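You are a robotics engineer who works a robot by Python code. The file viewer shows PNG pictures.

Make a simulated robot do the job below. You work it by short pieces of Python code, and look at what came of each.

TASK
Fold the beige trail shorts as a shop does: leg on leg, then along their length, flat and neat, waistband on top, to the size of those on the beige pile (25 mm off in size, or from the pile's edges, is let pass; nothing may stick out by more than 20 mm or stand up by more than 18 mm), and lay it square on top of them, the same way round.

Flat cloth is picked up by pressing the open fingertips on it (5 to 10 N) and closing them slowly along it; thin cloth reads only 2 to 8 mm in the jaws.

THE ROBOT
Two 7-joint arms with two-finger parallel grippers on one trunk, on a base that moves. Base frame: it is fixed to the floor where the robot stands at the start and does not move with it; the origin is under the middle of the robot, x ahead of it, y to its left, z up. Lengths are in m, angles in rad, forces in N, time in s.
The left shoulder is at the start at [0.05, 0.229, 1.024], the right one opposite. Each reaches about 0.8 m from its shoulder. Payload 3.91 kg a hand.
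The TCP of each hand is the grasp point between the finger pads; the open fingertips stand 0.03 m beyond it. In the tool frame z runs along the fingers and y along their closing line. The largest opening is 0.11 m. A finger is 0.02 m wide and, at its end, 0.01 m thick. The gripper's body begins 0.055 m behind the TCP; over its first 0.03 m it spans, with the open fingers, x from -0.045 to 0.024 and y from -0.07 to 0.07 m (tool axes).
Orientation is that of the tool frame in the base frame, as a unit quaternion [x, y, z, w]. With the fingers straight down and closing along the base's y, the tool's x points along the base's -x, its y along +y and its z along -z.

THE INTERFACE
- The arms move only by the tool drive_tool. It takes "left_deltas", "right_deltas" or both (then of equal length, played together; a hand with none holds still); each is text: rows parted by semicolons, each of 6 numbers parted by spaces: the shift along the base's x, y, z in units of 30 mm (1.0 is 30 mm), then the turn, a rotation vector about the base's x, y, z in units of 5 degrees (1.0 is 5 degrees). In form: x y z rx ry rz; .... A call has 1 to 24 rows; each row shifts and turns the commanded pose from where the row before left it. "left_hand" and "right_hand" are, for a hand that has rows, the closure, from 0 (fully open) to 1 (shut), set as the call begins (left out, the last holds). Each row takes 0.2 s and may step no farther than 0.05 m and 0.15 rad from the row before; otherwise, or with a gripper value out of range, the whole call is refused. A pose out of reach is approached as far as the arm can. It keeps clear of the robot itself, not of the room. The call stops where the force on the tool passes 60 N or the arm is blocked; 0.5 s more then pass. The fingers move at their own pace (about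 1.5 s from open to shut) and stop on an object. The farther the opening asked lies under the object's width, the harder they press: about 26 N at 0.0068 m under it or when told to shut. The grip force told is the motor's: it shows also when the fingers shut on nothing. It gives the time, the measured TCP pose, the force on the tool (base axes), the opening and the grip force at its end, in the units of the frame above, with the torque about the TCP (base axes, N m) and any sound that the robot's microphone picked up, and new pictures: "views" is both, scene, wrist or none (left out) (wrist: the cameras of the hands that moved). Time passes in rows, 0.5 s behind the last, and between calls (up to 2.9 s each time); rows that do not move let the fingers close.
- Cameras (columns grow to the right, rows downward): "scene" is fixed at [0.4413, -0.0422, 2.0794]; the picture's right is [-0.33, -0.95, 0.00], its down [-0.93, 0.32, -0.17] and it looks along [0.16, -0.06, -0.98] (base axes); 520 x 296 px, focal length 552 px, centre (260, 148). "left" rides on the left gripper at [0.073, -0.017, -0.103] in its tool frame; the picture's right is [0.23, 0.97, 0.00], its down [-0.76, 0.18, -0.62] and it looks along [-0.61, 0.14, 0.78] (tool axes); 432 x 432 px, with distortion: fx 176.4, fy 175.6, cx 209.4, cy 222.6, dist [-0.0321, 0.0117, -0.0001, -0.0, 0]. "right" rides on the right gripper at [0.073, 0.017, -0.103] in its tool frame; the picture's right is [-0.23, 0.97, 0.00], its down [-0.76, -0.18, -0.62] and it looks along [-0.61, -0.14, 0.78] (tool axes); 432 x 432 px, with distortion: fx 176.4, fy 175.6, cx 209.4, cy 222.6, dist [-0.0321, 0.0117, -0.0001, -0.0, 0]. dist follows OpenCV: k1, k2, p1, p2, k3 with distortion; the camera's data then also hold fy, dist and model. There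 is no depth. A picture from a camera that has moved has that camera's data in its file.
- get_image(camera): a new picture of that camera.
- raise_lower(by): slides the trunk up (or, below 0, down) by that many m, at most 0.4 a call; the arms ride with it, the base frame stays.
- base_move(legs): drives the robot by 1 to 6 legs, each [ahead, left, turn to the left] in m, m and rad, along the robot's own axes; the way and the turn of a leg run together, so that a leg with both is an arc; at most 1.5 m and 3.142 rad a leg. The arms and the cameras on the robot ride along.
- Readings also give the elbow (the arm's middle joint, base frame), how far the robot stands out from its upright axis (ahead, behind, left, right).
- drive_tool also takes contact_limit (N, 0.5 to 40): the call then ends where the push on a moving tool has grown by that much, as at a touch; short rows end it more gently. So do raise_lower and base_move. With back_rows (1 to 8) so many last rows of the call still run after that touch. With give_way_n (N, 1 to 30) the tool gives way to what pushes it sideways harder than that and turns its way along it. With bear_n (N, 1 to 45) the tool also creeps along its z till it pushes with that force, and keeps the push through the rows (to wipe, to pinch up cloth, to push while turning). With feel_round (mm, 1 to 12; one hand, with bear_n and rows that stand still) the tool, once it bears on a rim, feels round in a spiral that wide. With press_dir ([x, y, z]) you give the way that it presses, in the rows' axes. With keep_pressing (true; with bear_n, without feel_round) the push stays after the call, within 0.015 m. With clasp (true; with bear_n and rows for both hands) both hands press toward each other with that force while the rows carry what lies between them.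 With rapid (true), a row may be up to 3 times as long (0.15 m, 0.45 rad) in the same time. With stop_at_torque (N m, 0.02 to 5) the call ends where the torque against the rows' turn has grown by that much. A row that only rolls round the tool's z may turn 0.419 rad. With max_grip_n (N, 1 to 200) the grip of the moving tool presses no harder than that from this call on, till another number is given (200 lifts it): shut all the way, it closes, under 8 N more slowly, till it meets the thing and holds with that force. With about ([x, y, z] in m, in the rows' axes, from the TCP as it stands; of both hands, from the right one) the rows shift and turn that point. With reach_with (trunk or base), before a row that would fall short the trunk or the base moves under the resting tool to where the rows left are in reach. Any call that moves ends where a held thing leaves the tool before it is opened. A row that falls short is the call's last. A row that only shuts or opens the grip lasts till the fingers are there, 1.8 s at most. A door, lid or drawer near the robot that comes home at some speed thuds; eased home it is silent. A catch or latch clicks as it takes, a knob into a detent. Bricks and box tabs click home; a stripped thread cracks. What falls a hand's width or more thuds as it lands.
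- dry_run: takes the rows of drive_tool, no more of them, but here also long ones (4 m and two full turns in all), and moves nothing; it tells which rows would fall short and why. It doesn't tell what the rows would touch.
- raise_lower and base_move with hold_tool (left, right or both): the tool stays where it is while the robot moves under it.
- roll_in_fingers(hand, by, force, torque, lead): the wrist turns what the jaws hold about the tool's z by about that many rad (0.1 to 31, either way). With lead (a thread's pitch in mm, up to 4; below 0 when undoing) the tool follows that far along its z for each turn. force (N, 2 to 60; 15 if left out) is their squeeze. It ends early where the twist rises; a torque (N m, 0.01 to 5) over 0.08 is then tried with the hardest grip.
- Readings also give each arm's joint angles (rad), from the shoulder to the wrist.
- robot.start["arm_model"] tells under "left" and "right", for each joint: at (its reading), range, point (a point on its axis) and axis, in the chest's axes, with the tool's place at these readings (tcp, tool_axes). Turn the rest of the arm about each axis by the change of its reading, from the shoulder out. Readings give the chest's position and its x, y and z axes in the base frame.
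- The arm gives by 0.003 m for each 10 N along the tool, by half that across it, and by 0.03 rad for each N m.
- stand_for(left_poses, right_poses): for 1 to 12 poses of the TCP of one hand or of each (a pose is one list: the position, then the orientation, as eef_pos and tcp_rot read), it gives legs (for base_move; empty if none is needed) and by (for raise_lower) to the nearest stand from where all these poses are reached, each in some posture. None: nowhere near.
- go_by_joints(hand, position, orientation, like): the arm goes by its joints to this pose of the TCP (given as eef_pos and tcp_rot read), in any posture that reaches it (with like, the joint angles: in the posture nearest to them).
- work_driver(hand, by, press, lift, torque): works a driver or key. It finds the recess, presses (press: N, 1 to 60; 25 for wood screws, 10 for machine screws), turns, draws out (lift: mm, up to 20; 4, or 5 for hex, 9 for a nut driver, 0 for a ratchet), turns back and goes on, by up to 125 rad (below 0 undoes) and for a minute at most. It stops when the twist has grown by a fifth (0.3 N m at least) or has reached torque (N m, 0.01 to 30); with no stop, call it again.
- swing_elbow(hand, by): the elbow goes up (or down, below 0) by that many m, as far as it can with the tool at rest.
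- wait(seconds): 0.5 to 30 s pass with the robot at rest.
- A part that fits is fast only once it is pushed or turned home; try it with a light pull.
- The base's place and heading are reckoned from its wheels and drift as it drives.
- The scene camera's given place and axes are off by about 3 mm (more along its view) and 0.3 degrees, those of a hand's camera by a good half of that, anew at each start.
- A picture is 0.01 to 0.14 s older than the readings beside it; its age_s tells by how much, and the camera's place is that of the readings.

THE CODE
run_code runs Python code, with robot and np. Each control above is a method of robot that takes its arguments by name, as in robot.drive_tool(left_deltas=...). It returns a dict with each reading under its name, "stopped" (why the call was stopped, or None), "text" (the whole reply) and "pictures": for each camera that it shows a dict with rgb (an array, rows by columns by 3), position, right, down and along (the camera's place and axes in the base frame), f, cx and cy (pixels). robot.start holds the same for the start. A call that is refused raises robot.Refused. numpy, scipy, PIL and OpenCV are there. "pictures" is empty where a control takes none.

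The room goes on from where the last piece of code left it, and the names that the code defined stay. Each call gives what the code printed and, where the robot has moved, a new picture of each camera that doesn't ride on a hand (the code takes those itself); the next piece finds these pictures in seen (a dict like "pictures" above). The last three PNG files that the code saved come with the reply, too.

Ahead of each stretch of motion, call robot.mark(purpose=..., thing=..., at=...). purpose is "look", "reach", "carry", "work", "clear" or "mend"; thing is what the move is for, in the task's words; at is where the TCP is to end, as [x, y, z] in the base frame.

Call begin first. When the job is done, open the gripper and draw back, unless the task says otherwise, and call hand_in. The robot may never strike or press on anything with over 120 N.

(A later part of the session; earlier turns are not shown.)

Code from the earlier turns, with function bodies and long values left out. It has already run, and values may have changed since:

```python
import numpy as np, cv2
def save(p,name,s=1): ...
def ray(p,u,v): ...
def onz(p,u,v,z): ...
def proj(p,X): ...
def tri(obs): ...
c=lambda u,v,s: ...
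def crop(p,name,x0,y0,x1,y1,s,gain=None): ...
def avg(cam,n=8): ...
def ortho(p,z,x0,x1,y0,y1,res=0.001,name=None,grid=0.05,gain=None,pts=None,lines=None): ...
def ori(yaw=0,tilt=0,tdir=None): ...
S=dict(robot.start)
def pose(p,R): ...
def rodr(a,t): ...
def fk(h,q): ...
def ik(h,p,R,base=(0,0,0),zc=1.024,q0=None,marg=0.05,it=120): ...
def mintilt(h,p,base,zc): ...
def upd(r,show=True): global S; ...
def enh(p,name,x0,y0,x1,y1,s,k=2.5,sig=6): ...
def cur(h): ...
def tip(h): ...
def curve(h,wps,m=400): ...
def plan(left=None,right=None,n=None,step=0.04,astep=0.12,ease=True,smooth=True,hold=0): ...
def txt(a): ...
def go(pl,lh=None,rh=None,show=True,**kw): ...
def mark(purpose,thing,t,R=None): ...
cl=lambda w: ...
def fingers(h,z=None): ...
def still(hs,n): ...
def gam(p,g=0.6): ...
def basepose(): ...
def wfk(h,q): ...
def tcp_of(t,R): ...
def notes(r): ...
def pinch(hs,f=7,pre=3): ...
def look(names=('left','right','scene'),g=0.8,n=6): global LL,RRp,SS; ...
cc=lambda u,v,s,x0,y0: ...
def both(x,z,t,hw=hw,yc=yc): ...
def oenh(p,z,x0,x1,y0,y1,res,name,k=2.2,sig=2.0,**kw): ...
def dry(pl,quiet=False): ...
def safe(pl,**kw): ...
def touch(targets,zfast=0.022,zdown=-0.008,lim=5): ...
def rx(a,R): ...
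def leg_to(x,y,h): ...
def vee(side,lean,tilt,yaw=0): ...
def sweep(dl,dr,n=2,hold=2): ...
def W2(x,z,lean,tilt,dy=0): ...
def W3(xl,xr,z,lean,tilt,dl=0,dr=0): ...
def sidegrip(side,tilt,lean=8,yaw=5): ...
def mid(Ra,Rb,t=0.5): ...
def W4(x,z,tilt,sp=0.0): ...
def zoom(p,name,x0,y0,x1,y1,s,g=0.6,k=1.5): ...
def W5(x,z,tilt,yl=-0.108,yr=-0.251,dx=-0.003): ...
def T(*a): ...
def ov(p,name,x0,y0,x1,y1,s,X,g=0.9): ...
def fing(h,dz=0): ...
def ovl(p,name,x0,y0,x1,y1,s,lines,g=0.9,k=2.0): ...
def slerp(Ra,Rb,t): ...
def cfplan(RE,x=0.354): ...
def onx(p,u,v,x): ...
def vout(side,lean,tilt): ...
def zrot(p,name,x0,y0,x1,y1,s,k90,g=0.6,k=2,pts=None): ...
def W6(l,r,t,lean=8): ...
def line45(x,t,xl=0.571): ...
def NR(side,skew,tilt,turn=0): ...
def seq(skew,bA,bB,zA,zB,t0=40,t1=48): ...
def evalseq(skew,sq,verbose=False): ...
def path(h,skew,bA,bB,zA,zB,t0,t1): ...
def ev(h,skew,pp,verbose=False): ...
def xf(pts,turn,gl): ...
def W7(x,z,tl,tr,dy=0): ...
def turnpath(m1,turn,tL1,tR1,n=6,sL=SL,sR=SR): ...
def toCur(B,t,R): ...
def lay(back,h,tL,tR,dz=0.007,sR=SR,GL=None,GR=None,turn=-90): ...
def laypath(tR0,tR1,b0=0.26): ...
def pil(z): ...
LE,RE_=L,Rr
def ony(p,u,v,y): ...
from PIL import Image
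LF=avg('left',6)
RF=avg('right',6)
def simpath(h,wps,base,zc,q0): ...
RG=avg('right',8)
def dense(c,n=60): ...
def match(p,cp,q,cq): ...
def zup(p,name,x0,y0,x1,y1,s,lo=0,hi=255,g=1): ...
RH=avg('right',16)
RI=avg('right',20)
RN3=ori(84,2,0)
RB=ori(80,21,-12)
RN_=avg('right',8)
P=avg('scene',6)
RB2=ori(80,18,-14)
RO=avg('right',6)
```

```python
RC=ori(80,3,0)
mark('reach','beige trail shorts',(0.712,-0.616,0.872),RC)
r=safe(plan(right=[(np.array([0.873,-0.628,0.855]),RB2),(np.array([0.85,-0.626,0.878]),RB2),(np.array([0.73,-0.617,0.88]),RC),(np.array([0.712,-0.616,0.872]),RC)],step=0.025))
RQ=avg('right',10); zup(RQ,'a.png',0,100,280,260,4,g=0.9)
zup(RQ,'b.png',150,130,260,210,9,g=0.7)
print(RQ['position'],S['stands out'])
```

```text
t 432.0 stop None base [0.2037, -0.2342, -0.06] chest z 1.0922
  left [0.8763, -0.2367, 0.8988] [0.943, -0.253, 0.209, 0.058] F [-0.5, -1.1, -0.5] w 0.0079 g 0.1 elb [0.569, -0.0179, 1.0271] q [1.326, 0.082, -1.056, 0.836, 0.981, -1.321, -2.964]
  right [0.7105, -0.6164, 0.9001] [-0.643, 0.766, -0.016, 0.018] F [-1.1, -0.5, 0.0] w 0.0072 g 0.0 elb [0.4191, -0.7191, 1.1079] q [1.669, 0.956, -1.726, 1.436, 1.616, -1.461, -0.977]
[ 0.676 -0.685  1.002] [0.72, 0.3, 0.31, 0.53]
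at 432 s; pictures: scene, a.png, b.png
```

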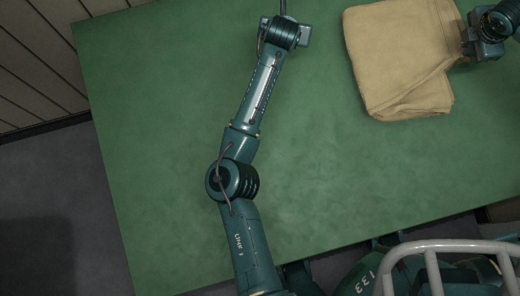

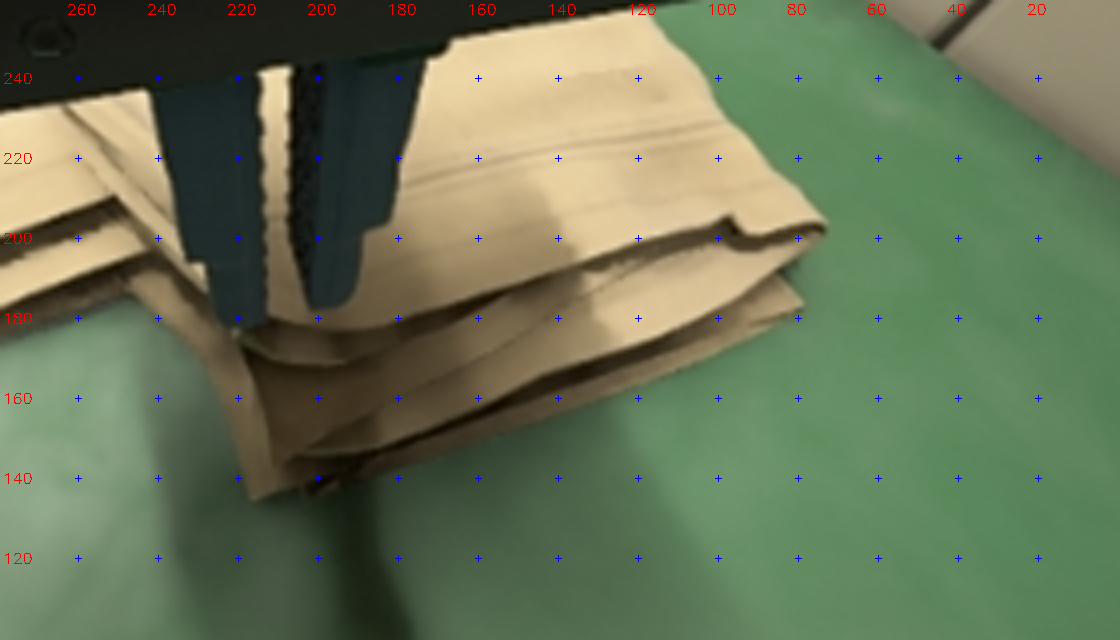

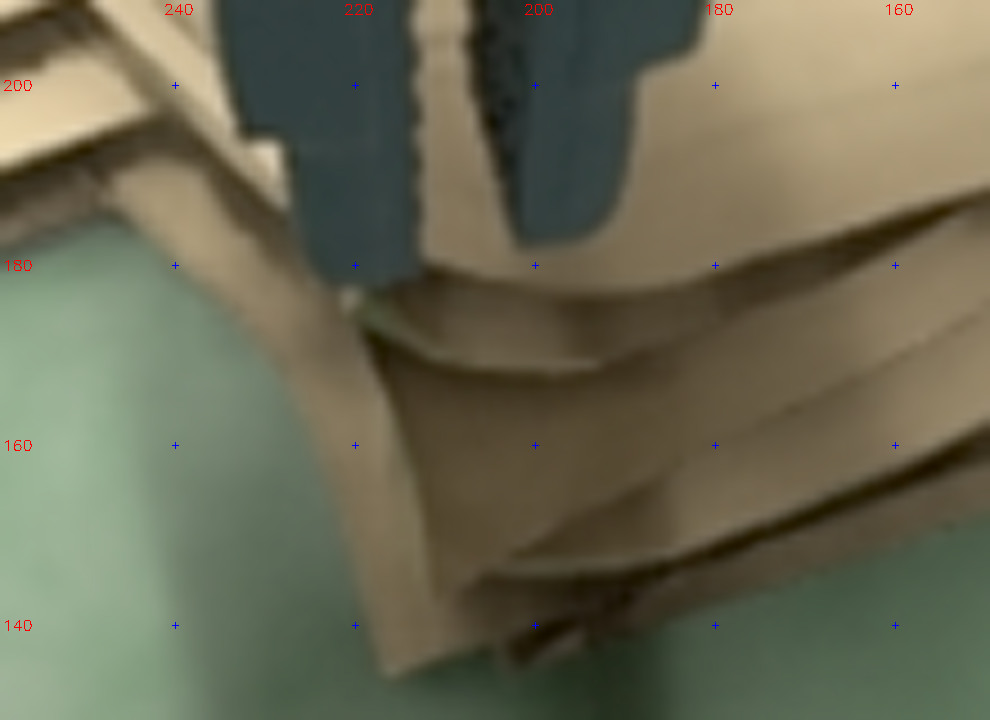

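```python
print('inner corner',tri([(RQ,216.5,134.5),(RG,101,89)]))
print('outer corner',tri([(RQ,221,176),(RH,31,119.5),(RI,31,175)]))
print('pile far corner',tri([(RQ,78.5,182.5),(RO,194.5,150.5),(RN_,195,79)]))
print('my far corner',tri([(RQ,72.5,202),(RO,185,173)]), onx(RQ,72.5,202,0.888),ony(RQ,72.5,202,-0.648))
for nm,z,c in(('top',0.848,[(210,179),(195,177),(180,178),(160,185),(135,193),(115,200),(100,205)]),('second',0.843,[(215,171),(200,168),(185,172),(160,182)]),('third',0.838,[(203,148),(180,160),(160,170),(135,187),(115,196)]),('fourth',0.835,[(190,146),(160,159),(140,167),(110,177),(90,190)]),('pile low',0.806,[(200,136),(160,152),(120,165),(90,178)])):
    print(nm,[tuple(onz(RQ,u,v,z)[:2].round(3)) for u,v in c])
print('nose near end', onz(RF,237,156,0.838),onz(RF,226,158,0.838))
zrot(RF,'a.png',160,125,260,200,10,0,g=0.8,k=2)
zrot(RE_,'b.png',150,100,245,180,10,0,g=1.3,k=2)
P=avg('scene',10); oenh(P,0.84,0.55,0.95,-0.74,-0.30,0.00045,'c.png',lines=[pil(0.84)])
```

```text
inner corner (array([ 0.693, -0.649,  0.844]), array([0.004, 0.004]))
outer corner (array([ 0.7  , -0.615,  0.844]), array([0.002, 0.001, 0.001]))
pile far corner (array([ 0.884, -0.661,  0.801]), array([0.001, 0.   , 0.001]))
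my far corner (array([ 0.89 , -0.648,  0.824]), array([0.002, 0.002])) [ 0.888 -0.647  0.826] [ 0.881 -0.648  0.832]
top [(np.float64(0.711), np.float64(-0.619)), (np.float64(0.723), np.float64(-0.627)), (np.float64(0.737), np.float64(-0.631)), (np.float64(0.759), np.float64(-0.632)), (np.float64(0.788), np.float64(-0.634)), (np.float64(0.814), np.float64(-0.635)), (np.float64(0.835), np.float64(-0.637))]
second [(np.float64(0.705), np.float64(-0.623)), (np.float64(0.717), np.float64(-0.631)), (np.float64(0.732), np.float64(-0.633)), (np.float64(0.76), np.float64(-0.633))]
third [(np.float64(0.707), np.float64(-0.645)), (np.float64(0.732), np.float64(-0.644)), (np.float64(0.755), np.float64(-0.643)), (np.float64(0.791), np.float64(-0.637)), (np.float64(0.82), np.float64(-0.636))]
fourth [(np.float64(0.718), np.float64(-0.651)), (np.float64(0.751), np.float64(-0.651)), (np.float64(0.774), np.float64(-0.652)), (np.float64(0.811), np.float64(-0.656)), (np.float64(0.844), np.float64(-0.652))]
pile low [(np.float64(0.711), np.float64(-0.65)), (np.float64(0.759), np.float64(-0.652)), (np.float64(0.812), np.float64(-0.658)), (np.float64(0.859), np.float64(-0.66))]
nose near end [ 0.633 -0.369  0.838] [ 0.633 -0.379  0.838]
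at 432 s; pictures: a.png, b.png, c.png
```

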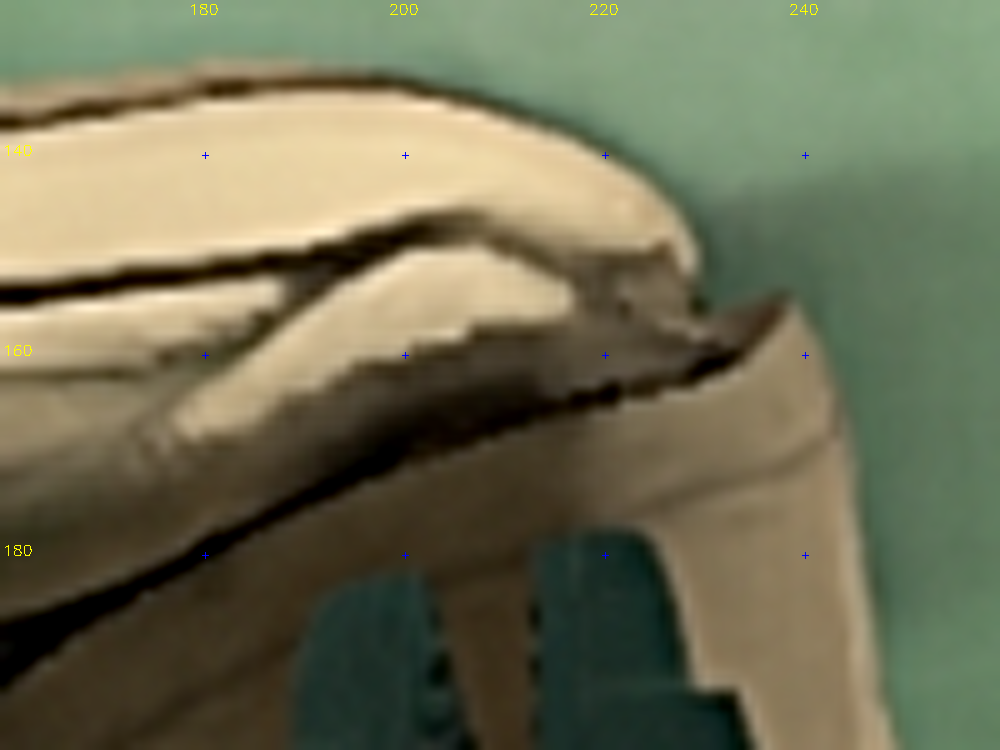

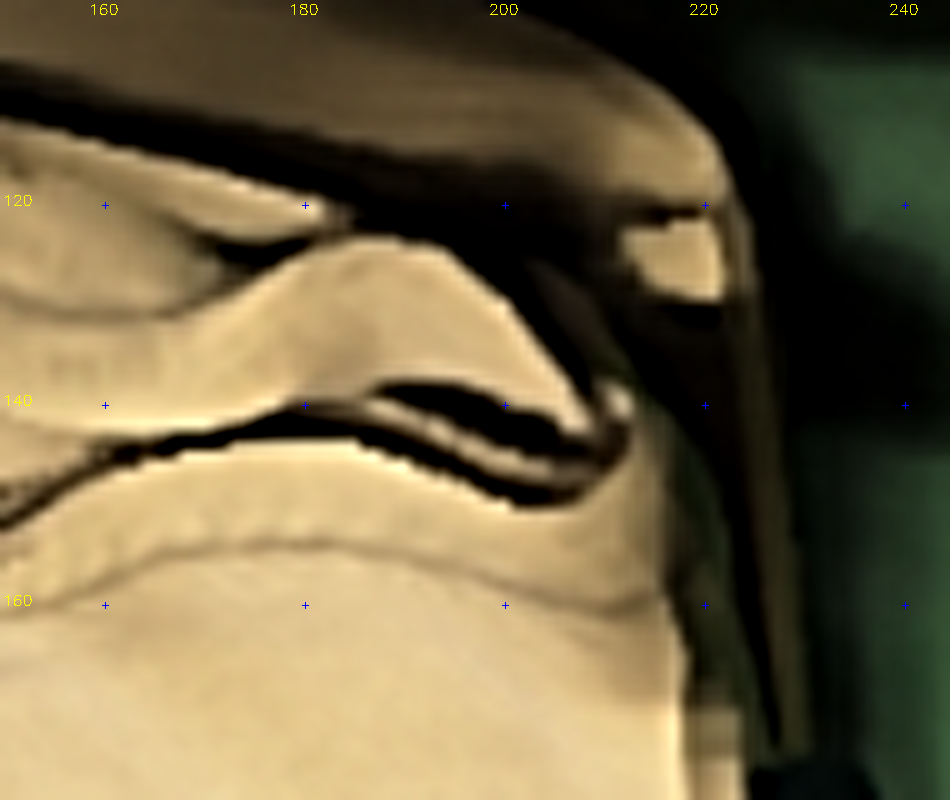

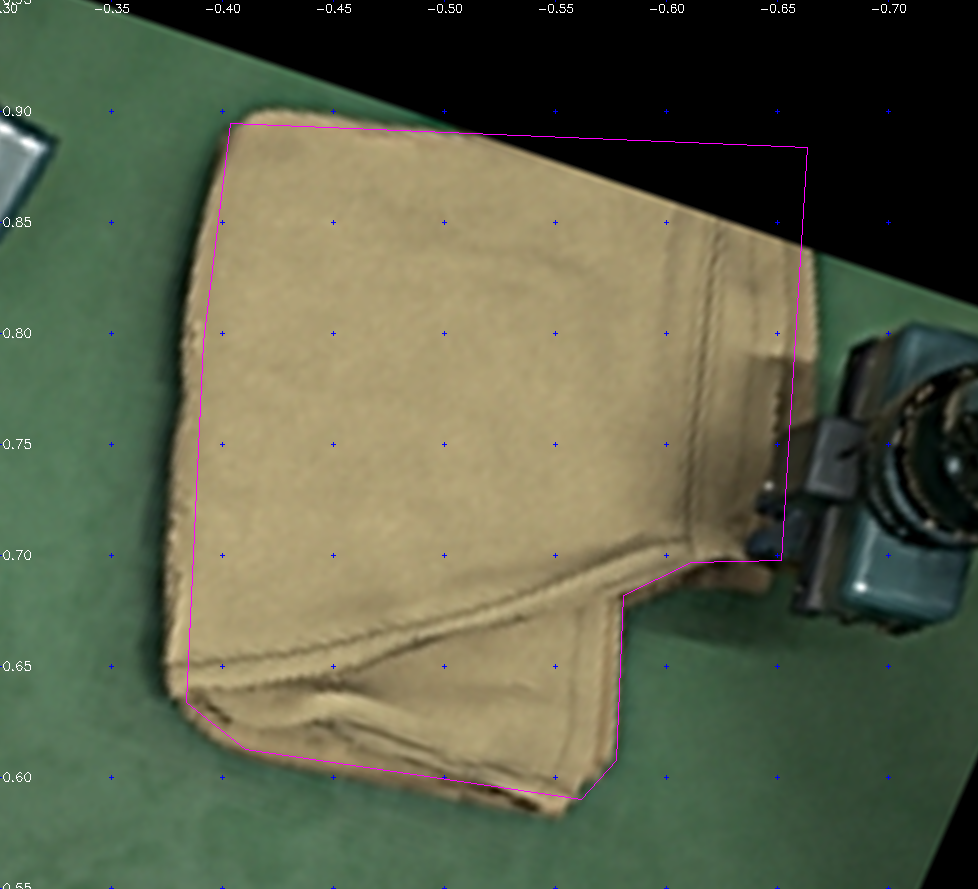

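```python
print('inner corner',tri([(RQ,211,144),(RG,101,89)]))
RC2=ori(85,1,0)
mark('work','beige trail shorts',(0.715,-0.620,0.833),RC2)
r=safe(plan(right=[(np.array([0.716,-0.609,0.858]),RC2),(np.array([0.716,-0.608,0.833]),RC2)],step=0.009,ease=False,hold=2))
print(tip('right'),S.get('right_mean force'))
RS0=avg('right',6); zup(RS0,'a.png',120,110,300,240,5,g=0.7)
t=tip('right')
r=safe(plan(right=[(t+[-0.001,-0.012,0],cur('right')[1])],step=0.003,ease=False,hold=2))
print(tip('right'),S.get('right_mean force'))
RS1=avg('right',6); zup(RS1,'b.png',120,110,300,240,5,g=0.7)
P2=avg('scene',10); oenh(P2,0.84,0.55,0.95,-0.74,-0.30,0.00045,'c.png',lines=[pil(0.84)])
```

```text
inner corner (array([ 0.699, -0.646,  0.84 ]), array([0., 0.]))
t 433.6 stop None base [0.2037, -0.2342, -0.06] chest z 1.0986
  left [0.8765, -0.2366, 0.898] [0.943, -0.253, 0.209, 0.058] F [-0.5, -1.2, -0.6] w 0.0079 g 0.0 elb [0.568, -0.0179, 1.03] q [1.316, 0.082, -1.059, 0.833, 0.976, -1.309, -2.965]
  right [0.7162, -0.6083, 0.8639] [-0.674, 0.738, -0.004, 0.007] F [-1.1, -0.3, 2.1] w 0.0072 g 0.6 elb [0.433, -0.7089, 1.099] q [1.588, 0.904, -1.742, 1.375, 1.609, -1.401, -1.07]
[ 0.717 -0.608  0.834] [-1.09, -0.22, 2.18]
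t 435.1 stop None base [0.2037, -0.2342, -0.06] chest z 1.0986
  left [0.8766, -0.2366, 0.8979] [0.943, -0.253, 0.209, 0.058] F [-0.6, -1.1, -0.5] w 0.0079 g 0.1 elb [0.568, -0.0179, 1.03] q [1.316, 0.082, -1.059, 0.833, 0.976, -1.309, -2.965]
  right [0.7153, -0.6198, 0.8637] [-0.674, 0.738, -0.004, 0.007] F [-1.1, 0.3, 1.1] w 0.0072 g 0.1 elb [0.4291, -0.7119, 1.0981] q [1.585, 0.92, -1.738, 1.361, 1.609, -1.403, -1.1]
[ 0.716 -0.62   0.834] [-0.99, 0.34, 1.21]
at 435 s; pictures: scene, a.png, b.png, c.png
```

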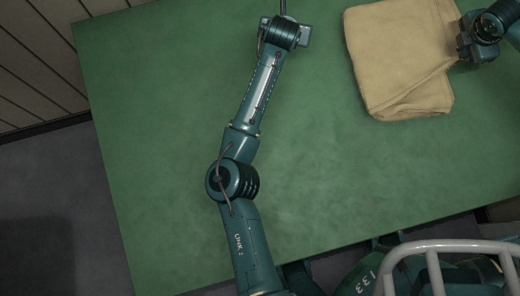

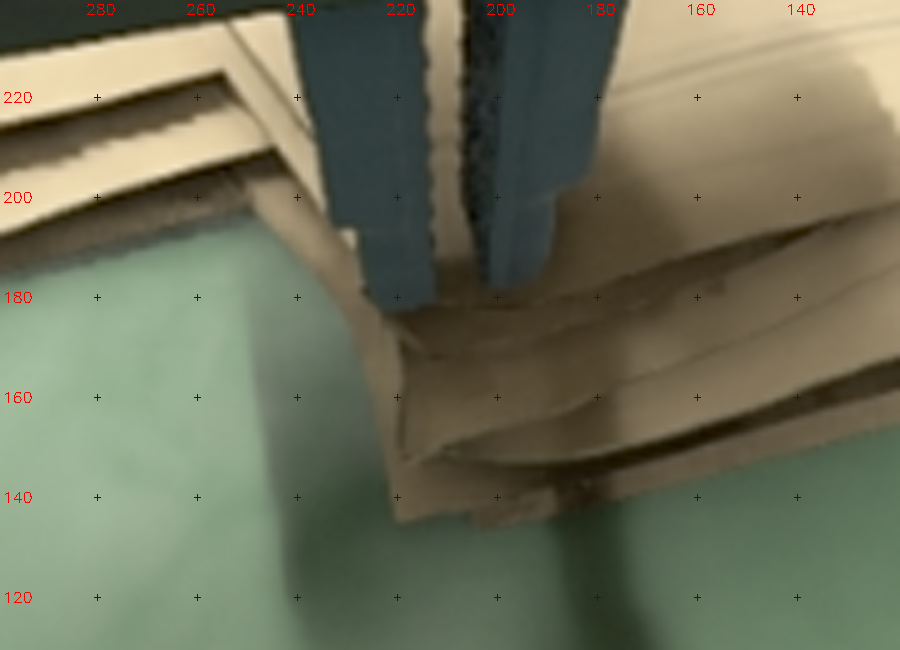

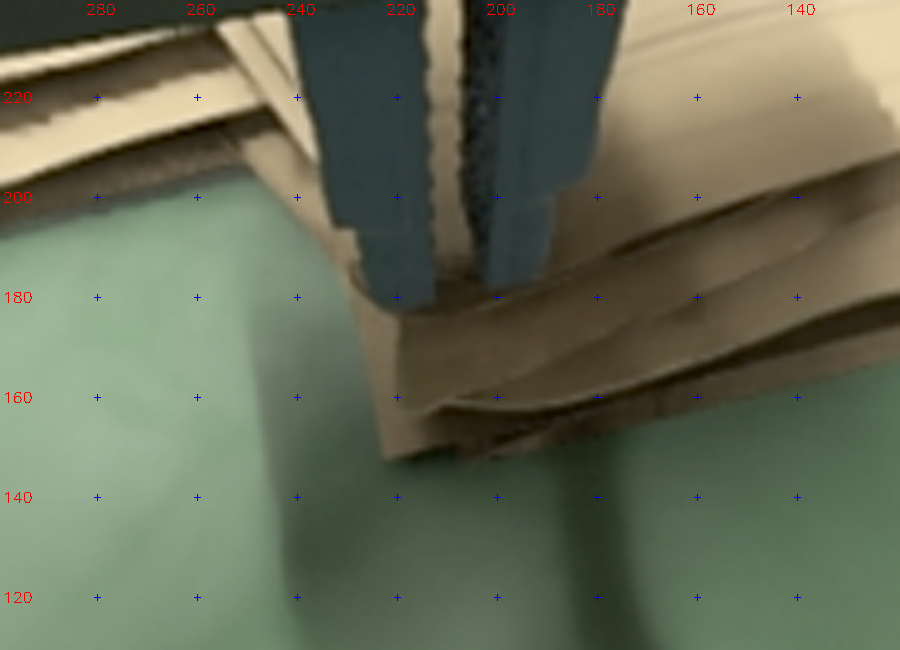

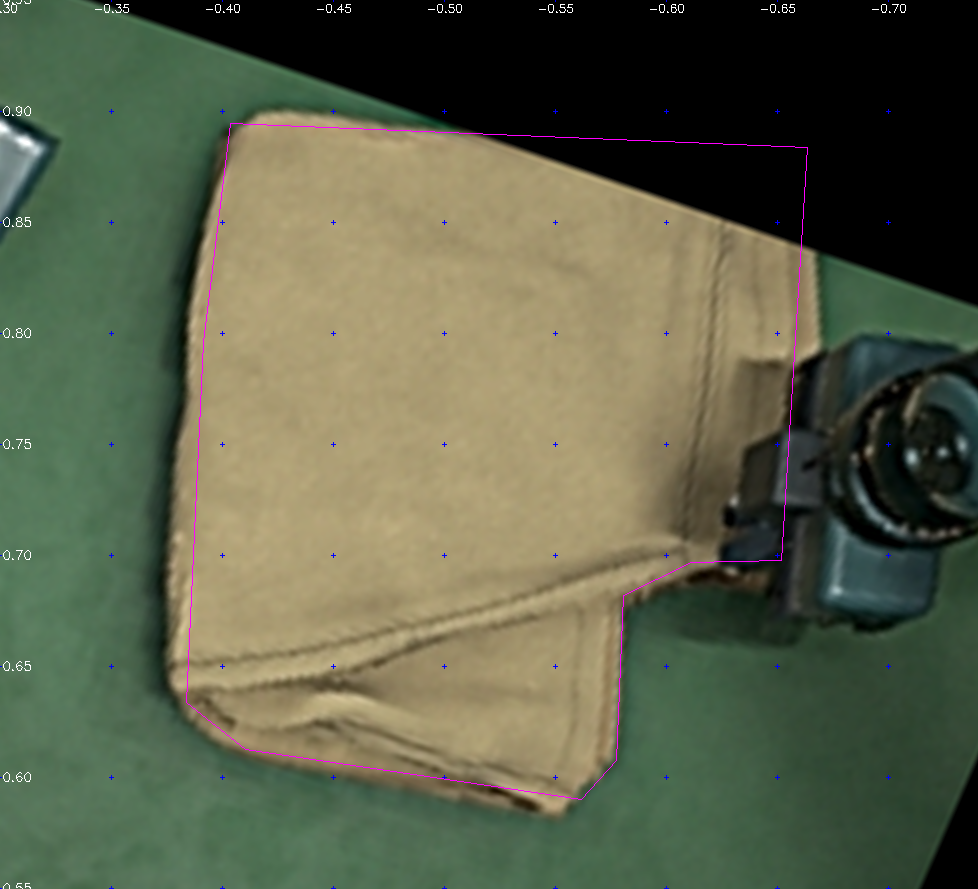

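```python
t=tip('right'); Rq=cur('right')[1]
mark('work','beige trail shorts',t+[0,-0.006,-0.012],Rq)
r=safe(plan(right=[(t+[0,-0.001,-0.003],Rq),(t+[0,-0.006,-0.005],Rq),(t+[0,-0.006,-0.012],Rq)],step=0.003,ease=False,hold=2),contact_limit=8)
print(tip('right'))
RS2=avg('right',6); zup(RS2,'a.png',120,110,300,240,5,g=0.7)
for nm,p in(('before',RS0),('after',RS2)): print(nm,p['position'])
```

```text
t 436.9 stop None base [0.2037, -0.2342, -0.06] chest z 1.0986
  left [0.8763, -0.2363, 0.8981] [0.943, -0.253, 0.209, 0.058] F [-0.5, -1.2, -0.6] w 0.0079 g 0.0 elb [0.5678, -0.018, 1.0289] q [1.314, 0.082, -1.059, 0.833, 0.976, -1.309, -2.965]
  right [0.7148, -0.6251, 0.8541] [-0.675, 0.738, -0.004, 0.01] F [-0.7, 1.0, 6.2] w 0.0072 g 0.3 elb [0.428, -0.713, 1.093] q [1.562, 0.925, -1.735, 1.347, 1.604, -1.381, -1.119]
[ 0.715 -0.625  0.824]
before [ 0.691 -0.679  0.966]
after [ 0.689 -0.696  0.956]
at 437 s; pictures: scene, a.png
```

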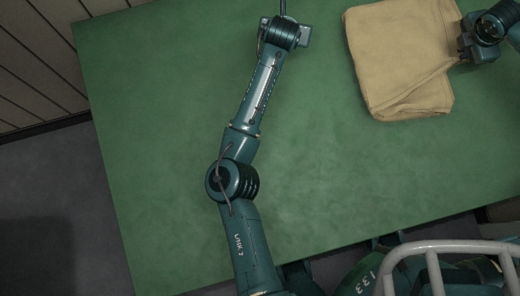

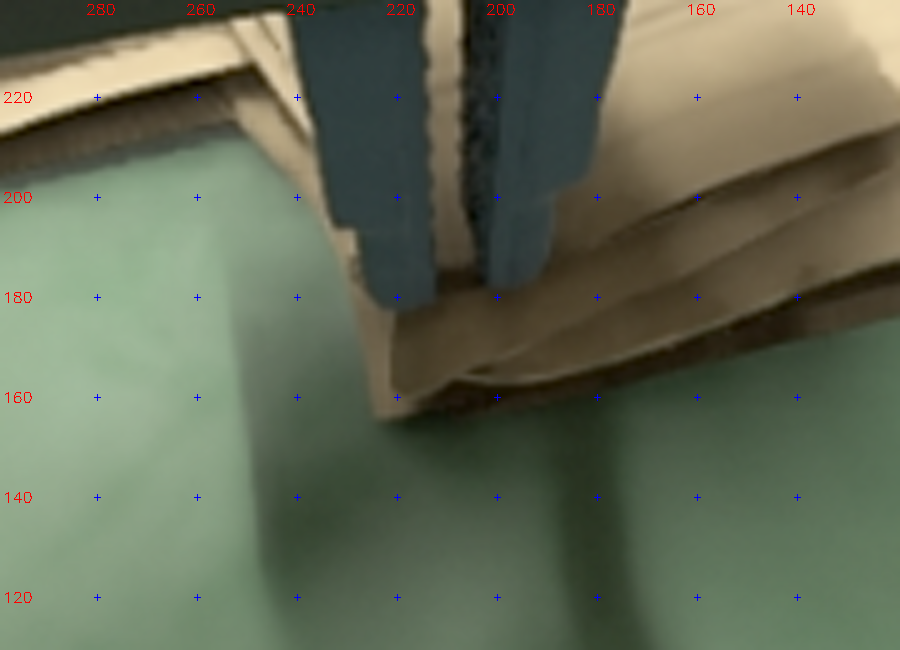

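```python
RD1=ori(65,48,65); tD=np.array([0.675,-0.62,0.885])
for o in simpath('right',[(tD,RD1)],S['robot x, y, heading'],1.098,S['right_joint angles']): print(*o)
print('cam',tD+RD1.apply([0.073,0.017,-0.133]),'wrist',tD-0.22*RD1.apply([0,0,1]))
t=tip('right')
mark('clear','beige trail shorts',tD,RD1)
r=safe(plan(right=[(t+[0,0,0.035],Rq)],step=0.012,ease=False))
r=safe(plan(right=[(np.array([0.705,-0.624,0.882]),ori(80,14,70)),(tD,RD1)],step=0.02,astep=0.11),rh=0.0)
print(S['stands out'])
RT=avg('right',12); zup(RT,'a.png',60,100,340,240,4,g=0.9)
P3=avg('scene',10); oenh(P3,0.84,0.55,0.95,-0.74,-0.30,0.00045,'b.png',lines=[pil(0.84)])
print(RT['position'])
```

```text
[ 0.675 -0.62   0.885] 0.0 [ 0.309 -0.768  1.08 ] -0.768 [ 1.35  1.34 -1.51  1.47  2.36 -1.09 -1.34]
cam [ 0.597 -0.747  0.92 ] wrist [ 0.606 -0.768  1.032]
t 438.0 stop None base [0.2037, -0.2342, -0.06] chest z 1.0986
  left [0.8766, -0.2366, 0.8981] [0.943, -0.253, 0.209, 0.058] F [-0.5, -1.1, -0.5] w 0.0079 g 0.0 elb [0.5681, -0.018, 1.0301] q [1.316, 0.082, -1.059, 0.833, 0.977, -1.309, -2.965]
  right [0.7142, -0.6265, 0.8859] [-0.675, 0.738, -0.006, 0.005] F [-1.0, -0.3, 0.3] w 0.0072 g 0.1 elb [0.426, -0.7151, 1.1041] q [1.613, 0.934, -1.71, 1.363, 1.607, -1.459, -1.112]
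t 440.4 stop None base [0.2037, -0.2342, -0.06] chest z 1.099
  left [0.8767, -0.2365, 0.8978] [0.943, -0.253, 0.209, 0.058] F [-0.4, -1.1, -0.6] w 0.0079 g 0.1 elb [0.5681, -0.018, 1.0301] q [1.314, 0.082, -1.059, 0.833, 0.976, -1.307, -2.965]
  right [0.6665, -0.6398, 0.9054] [-0.493, 0.77, 0.218, 0.342] F [-2.3, -0.3, -1.1] w 0.1102 g 0.0 elb [0.3098, -0.768, 1.0801] q [1.342, 1.34, -1.499, 1.466, 2.354, -1.096, -1.34]
[0.72, 0.3, 0.31, 0.59]
[ 0.598 -0.746  0.921]
at 440 s; pictures: scene, a.png, b.png
```

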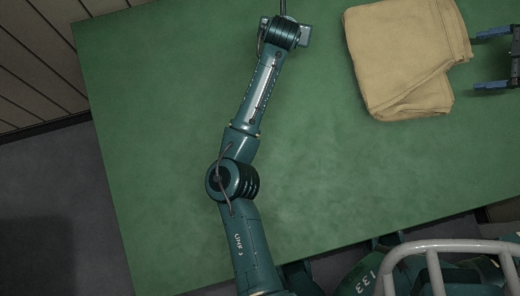

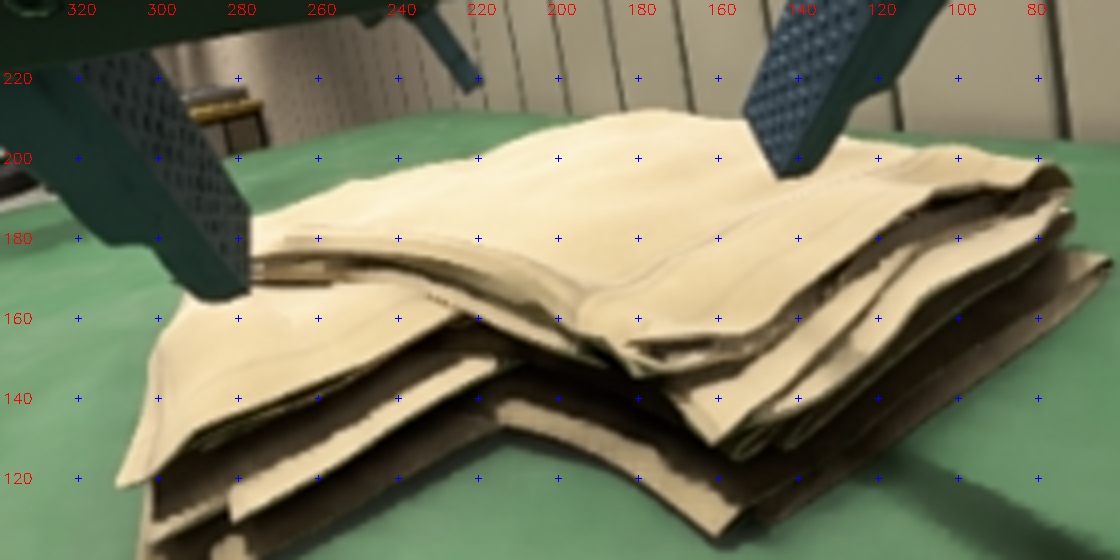

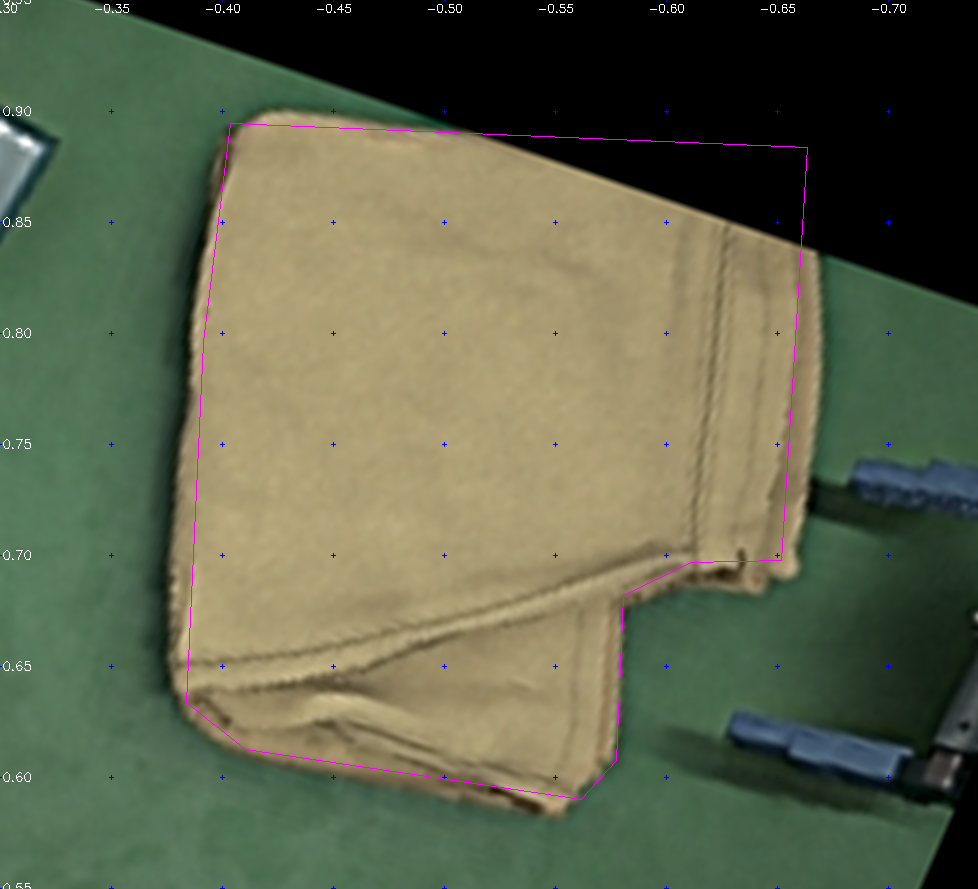

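```python
im=RT['rgb'].astype(float)
zup(RT,'a.png',150,165,290,225,7,g=1.2)
zup(RT,'b.png',60,130,200,215,7,g=1.0)
print('skyline')
for u in list(range(156,276,6)):
    v0=int(np.interp(u,[156,176,200,220,260,276],[209,211,208,200,191,185]))-6
    k=(im[v0:v0+13,u,0]); d=k[:-1]-k[1:]; i=np.argmax(d); w=np.clip(d[max(0,i-1):i+2],0,None); v=v0+0.5+np.dot(np.arange(max(0,i-1),min(i+2,len(d))),w)/w.sum()
    print(u,round(v,1),ony(RT,u,v,-0.39),ony(RT,u,v,-0.41),ony(RT,u,v,-0.45))
print('far band corner',[onx(RT,u,v,x) for u,v,x in[(78,198.5,0.875),(78,198.5,0.885),(100,203,0.88),(125,205,0.885),(72,193,0.888)]])
print('hem',[ony(RT,u,v,-0.556) for u,v in[(310,118),(300,121),(290,131),(270,138),(250,148),(227,160)]])
print('band top edge',[ony(RT,u,v,y) for u,v,y in[(180,154.5,-0.615),(152,157,-0.632),(135,170,-0.635),(115,187,-0.637),(105,192,-0.638)]])
```

```text
skyline
156 209.6 [ 1.011 -0.39   0.816] [ 0.988 -0.41   0.822] [ 0.942 -0.45   0.834]
162 209.9 [ 0.986 -0.39   0.822] [ 0.964 -0.41   0.828] [ 0.92  -0.45   0.839]
168 211.3 [ 0.962 -0.39   0.832] [ 0.942 -0.41   0.837] [ 0.901 -0.45   0.847]
174 212.1 [ 0.94  -0.39   0.839] [ 0.92  -0.41   0.844] [ 0.882 -0.45   0.853]
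180 211.7 [ 0.917 -0.39   0.843] [ 0.899 -0.41   0.847] [ 0.864 -0.45   0.856]
186 210.8 [ 0.896 -0.39   0.845] [ 0.879 -0.41   0.849] [ 0.846 -0.45   0.858]
192 209.4 [ 0.876 -0.39   0.846] [ 0.86 -0.41  0.85] [ 0.829 -0.45   0.858]
198 207.9 [ 0.856 -0.39   0.846] [ 0.842 -0.41   0.851] [ 0.813 -0.45   0.859]
204 206.8 [ 0.838 -0.39   0.848] [ 0.824 -0.41   0.852] [ 0.797 -0.45   0.86 ]
210 204.7 [ 0.819 -0.39   0.847] [ 0.807 -0.41   0.851] [ 0.782 -0.45   0.859]
216 202.2 [ 0.802 -0.39   0.845] [ 0.79  -0.41   0.849] [ 0.768 -0.45   0.858]
222 199.8 [ 0.785 -0.39   0.844] [ 0.775 -0.41   0.848] [ 0.754 -0.45   0.857]
228 199.2 [ 0.77  -0.39   0.846] [ 0.76 -0.41  0.85] [ 0.741 -0.45   0.859]
234 197.8 [ 0.755 -0.39   0.847] [ 0.746 -0.41   0.851] [ 0.729 -0.45   0.859]
240 196.6 [ 0.741 -0.39   0.848] [ 0.733 -0.41   0.852] [ 0.717 -0.45   0.86 ]
246 194.7 [ 0.727 -0.39   0.847] [ 0.72  -0.41   0.851] [ 0.705 -0.45   0.86 ]
252 194.4 [ 0.714 -0.39   0.85 ] [ 0.707 -0.41   0.854] [ 0.694 -0.45   0.862]
258 191.5 [ 0.7   -0.39   0.848] [ 0.695 -0.41   0.852] [ 0.683 -0.45   0.86 ]
264 189.4 [ 0.688 -0.39   0.847] [ 0.683 -0.41   0.851] [ 0.673 -0.45   0.859]
270 186.9 [ 0.675 -0.39   0.845] [ 0.671 -0.41   0.849] [ 0.662 -0.45   0.858]
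far band corner [array([ 0.875, -0.643,  0.839]), array([ 0.885, -0.639,  0.836]), array([ 0.88 , -0.611,  0.842]), array([ 0.885, -0.567,  0.842]), array([ 0.888, -0.644,  0.827])]
hem [array([ 0.592, -0.556,  0.827]), array([ 0.6  , -0.556,  0.826]), array([ 0.61 , -0.556,  0.832]), array([ 0.63 , -0.556,  0.83 ]), array([ 0.652, -0.556,  0.832]), array([ 0.682, -0.556,  0.834])]
band top edge [array([ 0.704, -0.615,  0.836]), array([ 0.726, -0.632,  0.835]), array([ 0.75 , -0.635,  0.841]), array([ 0.788, -0.637,  0.848]), array([ 0.809, -0.638,  0.848])]
at 440 s; pictures: a.png, b.png
```

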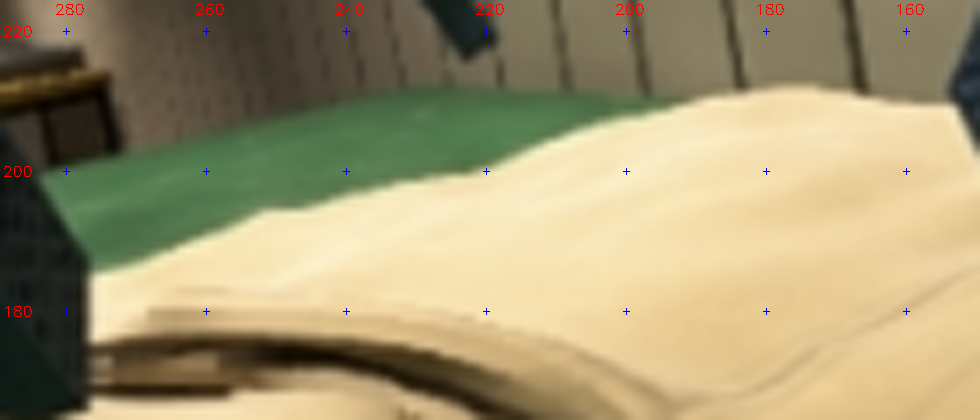

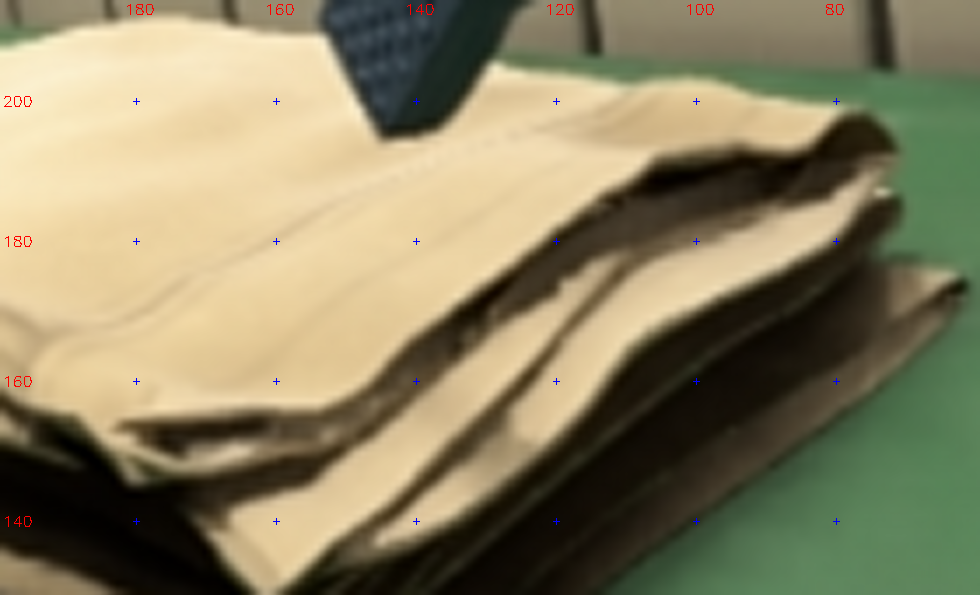

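```python
mark('clear','beige trail shorts',tip('right')+[-0.16,0.03,0],RD1)
r=upd(robot.base_move(legs=[[-0.16,0.02,0.0]])); notes(r)
RU=avg('right',12); zup(RU,'a.png',60,130,260,240,5,g=1.0)
P4=avg('scene',10); oenh(P4,0.84,0.55,0.95,-0.74,-0.30,0.00045,'b.png',lines=[pil(0.84)])
LU=avg('left',8); Image.fromarray(LU['rgb']).resize((864,864),Image.LANCZOS).save('c.png')
print(RU['position'],LU['position'],tip('left'),tip('right'))
```

```text
t 442.0 stop None base [0.0438, -0.2071, -0.057] chest z 1.0992
  left [0.7172, -0.2089, 0.8979] [0.943, -0.253, 0.208, 0.058] F [-0.7, -1.1, -0.7] w 0.0079 g 0.1 elb [0.4091, 0.0099, 1.03] q [1.314, 0.082, -1.059, 0.833, 0.976, -1.307, -2.965]
  right [0.5062, -0.6118, 0.9059] [-0.492, 0.77, 0.218, 0.343] F [-2.3, 0.1, -0.9] w 0.1102 g 0.0 elb [0.15, -0.7401, 1.0802] q [1.344, 1.34, -1.499, 1.466, 2.354, -1.096, -1.34]
[ 0.438 -0.718  0.921] [ 0.746 -0.206  1.022] [ 0.728 -0.215  0.871] [ 0.516 -0.592  0.886]
at 442 s; pictures: scene, a.png, b.png, c.png
```

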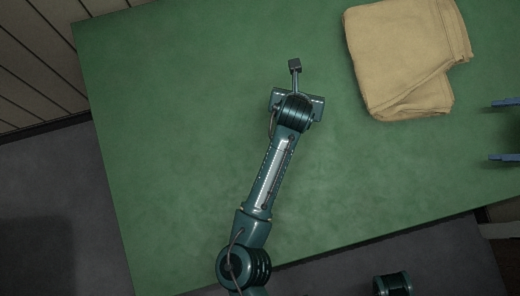

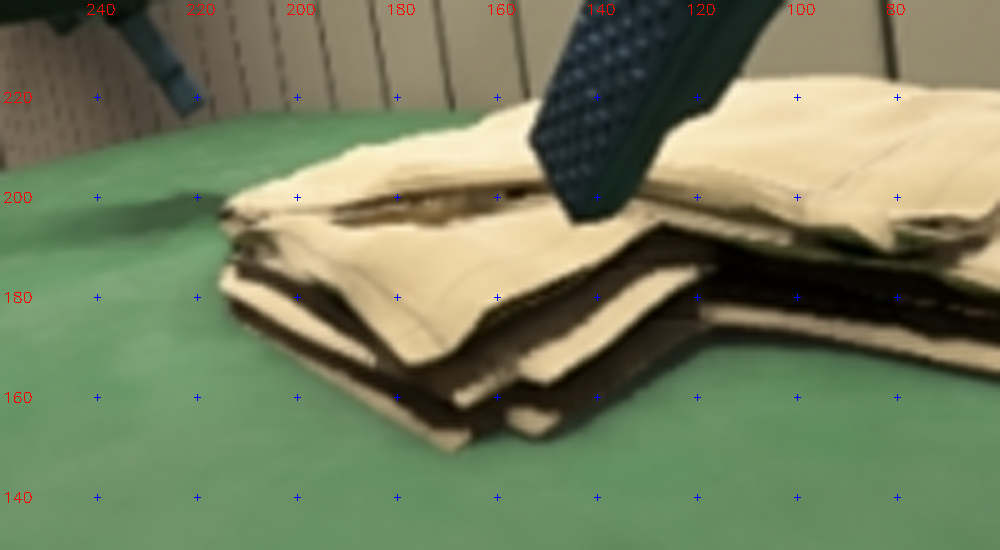

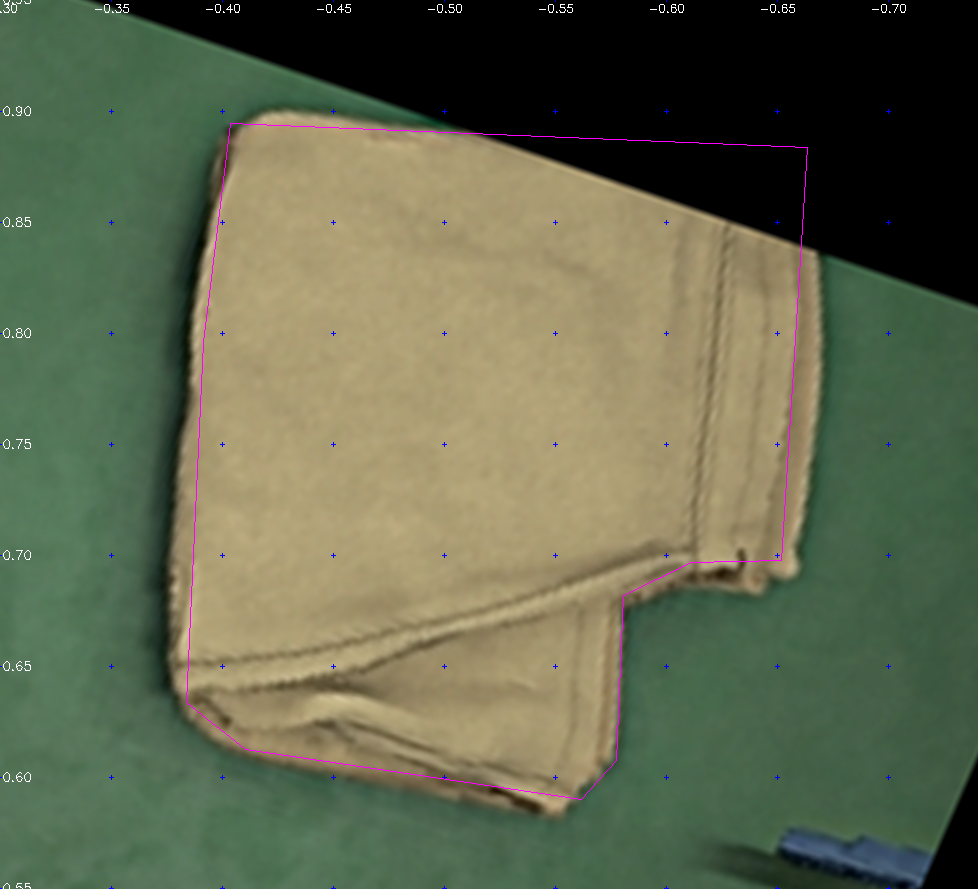

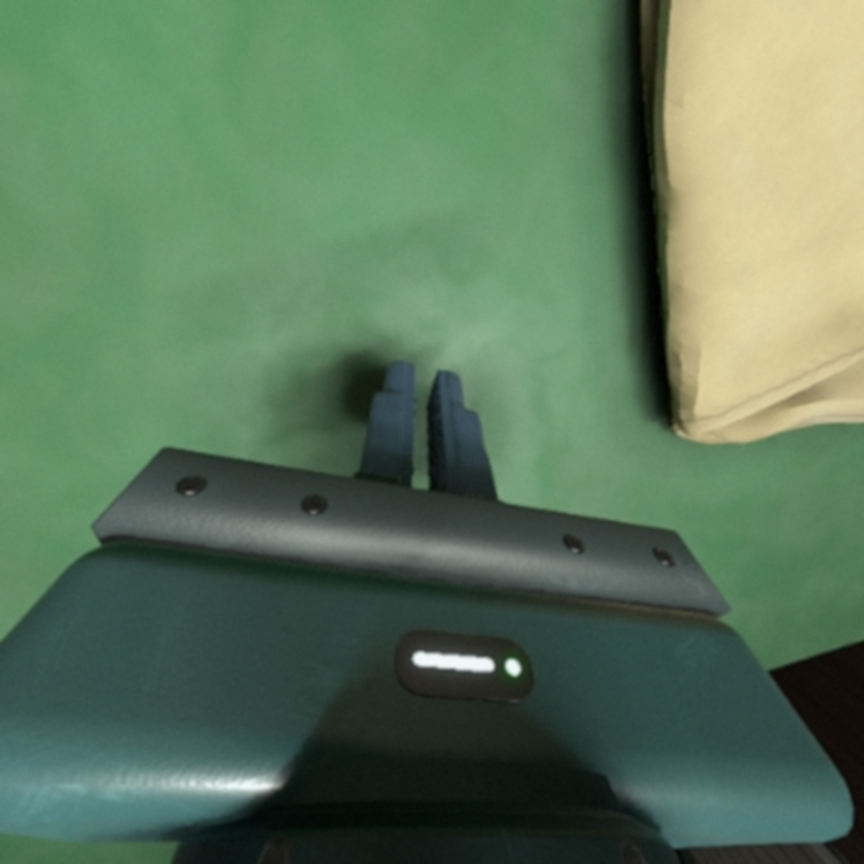

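```python
print('pile C',tri([(RU,169,149.5),(RH,234,89)]),'D',tri([(RU,168,158.5),(RT,302,107)]),'my hem corner',tri([(RU,177,166.5),(RT,310,118)]))
print('band corners',tri([(RU,81,189.5),(RT,180,146)]))
def on_curve(p,u,v,C):
    d=ray(p,u,v)[0];o=np.array(p['position']);C=dense(C,300)
    e=np.abs((C[:,0]-o[0])*d[1]-(C[:,1]-o[1])*d[0]); i=np.argmin(e); s=np.linalg.norm(C[i]-o[:2])/np.linalg.norm(d[:2]); return (o+d*s).round(3)
off=np.array([0.005,0.012])
edge=np.array([(0.638,-0.38),(0.645,-0.44),(0.662,-0.49),(0.678,-0.54),(0.692,-0.58),(0.696,-0.62)])+off
seam=np.array([(0.650,-0.38),(0.657,-0.44),(0.671,-0.49),(0.686,-0.54),(0.702,-0.59)])+off
ridge=np.array([(0.628,-0.40),(0.636,-0.44),(0.637,-0.46),(0.628,-0.49),(0.62,-0.53)])+off
print('edge RU',[on_curve(RU,u,v,edge) for u,v in[(195,197.5),(180,201),(165,203),(153,203.5),(128,202),(110,199)]])
print('edge RT',[on_curve(RT,u,v,edge) for u,v in[(275,176),(260,177),(240,175),(220,171)]])
print('seam RT',[on_curve(RT,u,v,seam) for u,v in[(265,180),(250,181),(230,180),(210,175)]])
print('ridge RU',[on_curve(RU,u,v,ridge) for u,v in[(192,194.5),(180,194.5),(170,195)]])
im=RU['rgb'].astype(float)
for u in list(range(40,112,10))+list(range(156,212,8)):
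    v0=int(np.interp(u,[40,60,90,112,156,166,186,200,212],[219,221,224,223,218,214,210,204,200]))-6
    k=im[v0:v0+13,u,0]; d=k[:-1]-k[1:]; i=np.argmax(d); v=v0+i+0.5
    print(u,v,ony(RU,u,v,-0.40) if u>100 else onx(RU,u,v,0.885))
zup(RU,'a.png',0,130,130,240,8,g=1.0)
```

```text
pile C (array([ 0.589, -0.553,  0.8  ]), array([0.001, 0.001])) D (array([ 0.596, -0.549,  0.81 ]), array([0., 0.])) my hem corner (array([ 0.591, -0.539,  0.82 ]), array([0., 0.]))
band corners (array([ 0.702, -0.615,  0.829]), array([0.001, 0.001]))
edge RU [array([ 0.65 , -0.43 ,  0.838]), array([ 0.662, -0.464,  0.845]), array([ 0.672, -0.494,  0.848]), array([ 0.679, -0.515,  0.849]), array([ 0.692, -0.554,  0.846]), array([ 0.698, -0.579,  0.841])]
edge RT [array([ 0.654, -0.438,  0.84 ]), array([ 0.668, -0.479,  0.845]), array([ 0.682, -0.524,  0.846]), array([ 0.693, -0.557,  0.844])]
seam RT [array([ 0.668, -0.45 ,  0.844]), array([ 0.68 , -0.491,  0.85 ]), array([ 0.693, -0.534,  0.852]), array([ 0.703, -0.566,  0.848])]
ridge RU [array([ 0.641, -0.45 ,  0.836]), array([ 0.629, -0.499,  0.845]), array([ 0.629, -0.522,  0.848])]
40 221.5 [ 0.885 -0.619  0.84 ]
50 222.5 [ 0.885 -0.604  0.843]
60 221.5 [ 0.885 -0.588  0.841]
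70 221.5 [ 0.885 -0.571  0.842]
80 222.5 [ 0.885 -0.552  0.844]
90 224.5 [ 0.885 -0.533  0.85 ]
100 224.5 [ 0.885 -0.511  0.85 ]
110 223.5 [ 1.052 -0.4    0.822]
156 218.5 [ 0.812 -0.4    0.851]
164 214.5 [ 0.78  -0.4    0.847]
172 213.5 [ 0.751 -0.4    0.85 ]
180 211.5 [ 0.723 -0.4    0.851]
188 210.5 [ 0.698 -0.4    0.854]
196 206.5 [ 0.673 -0.4    0.85 ]
204 203.5 [ 0.651 -0.4    0.849]
at 442 s; pictures: a.png
```

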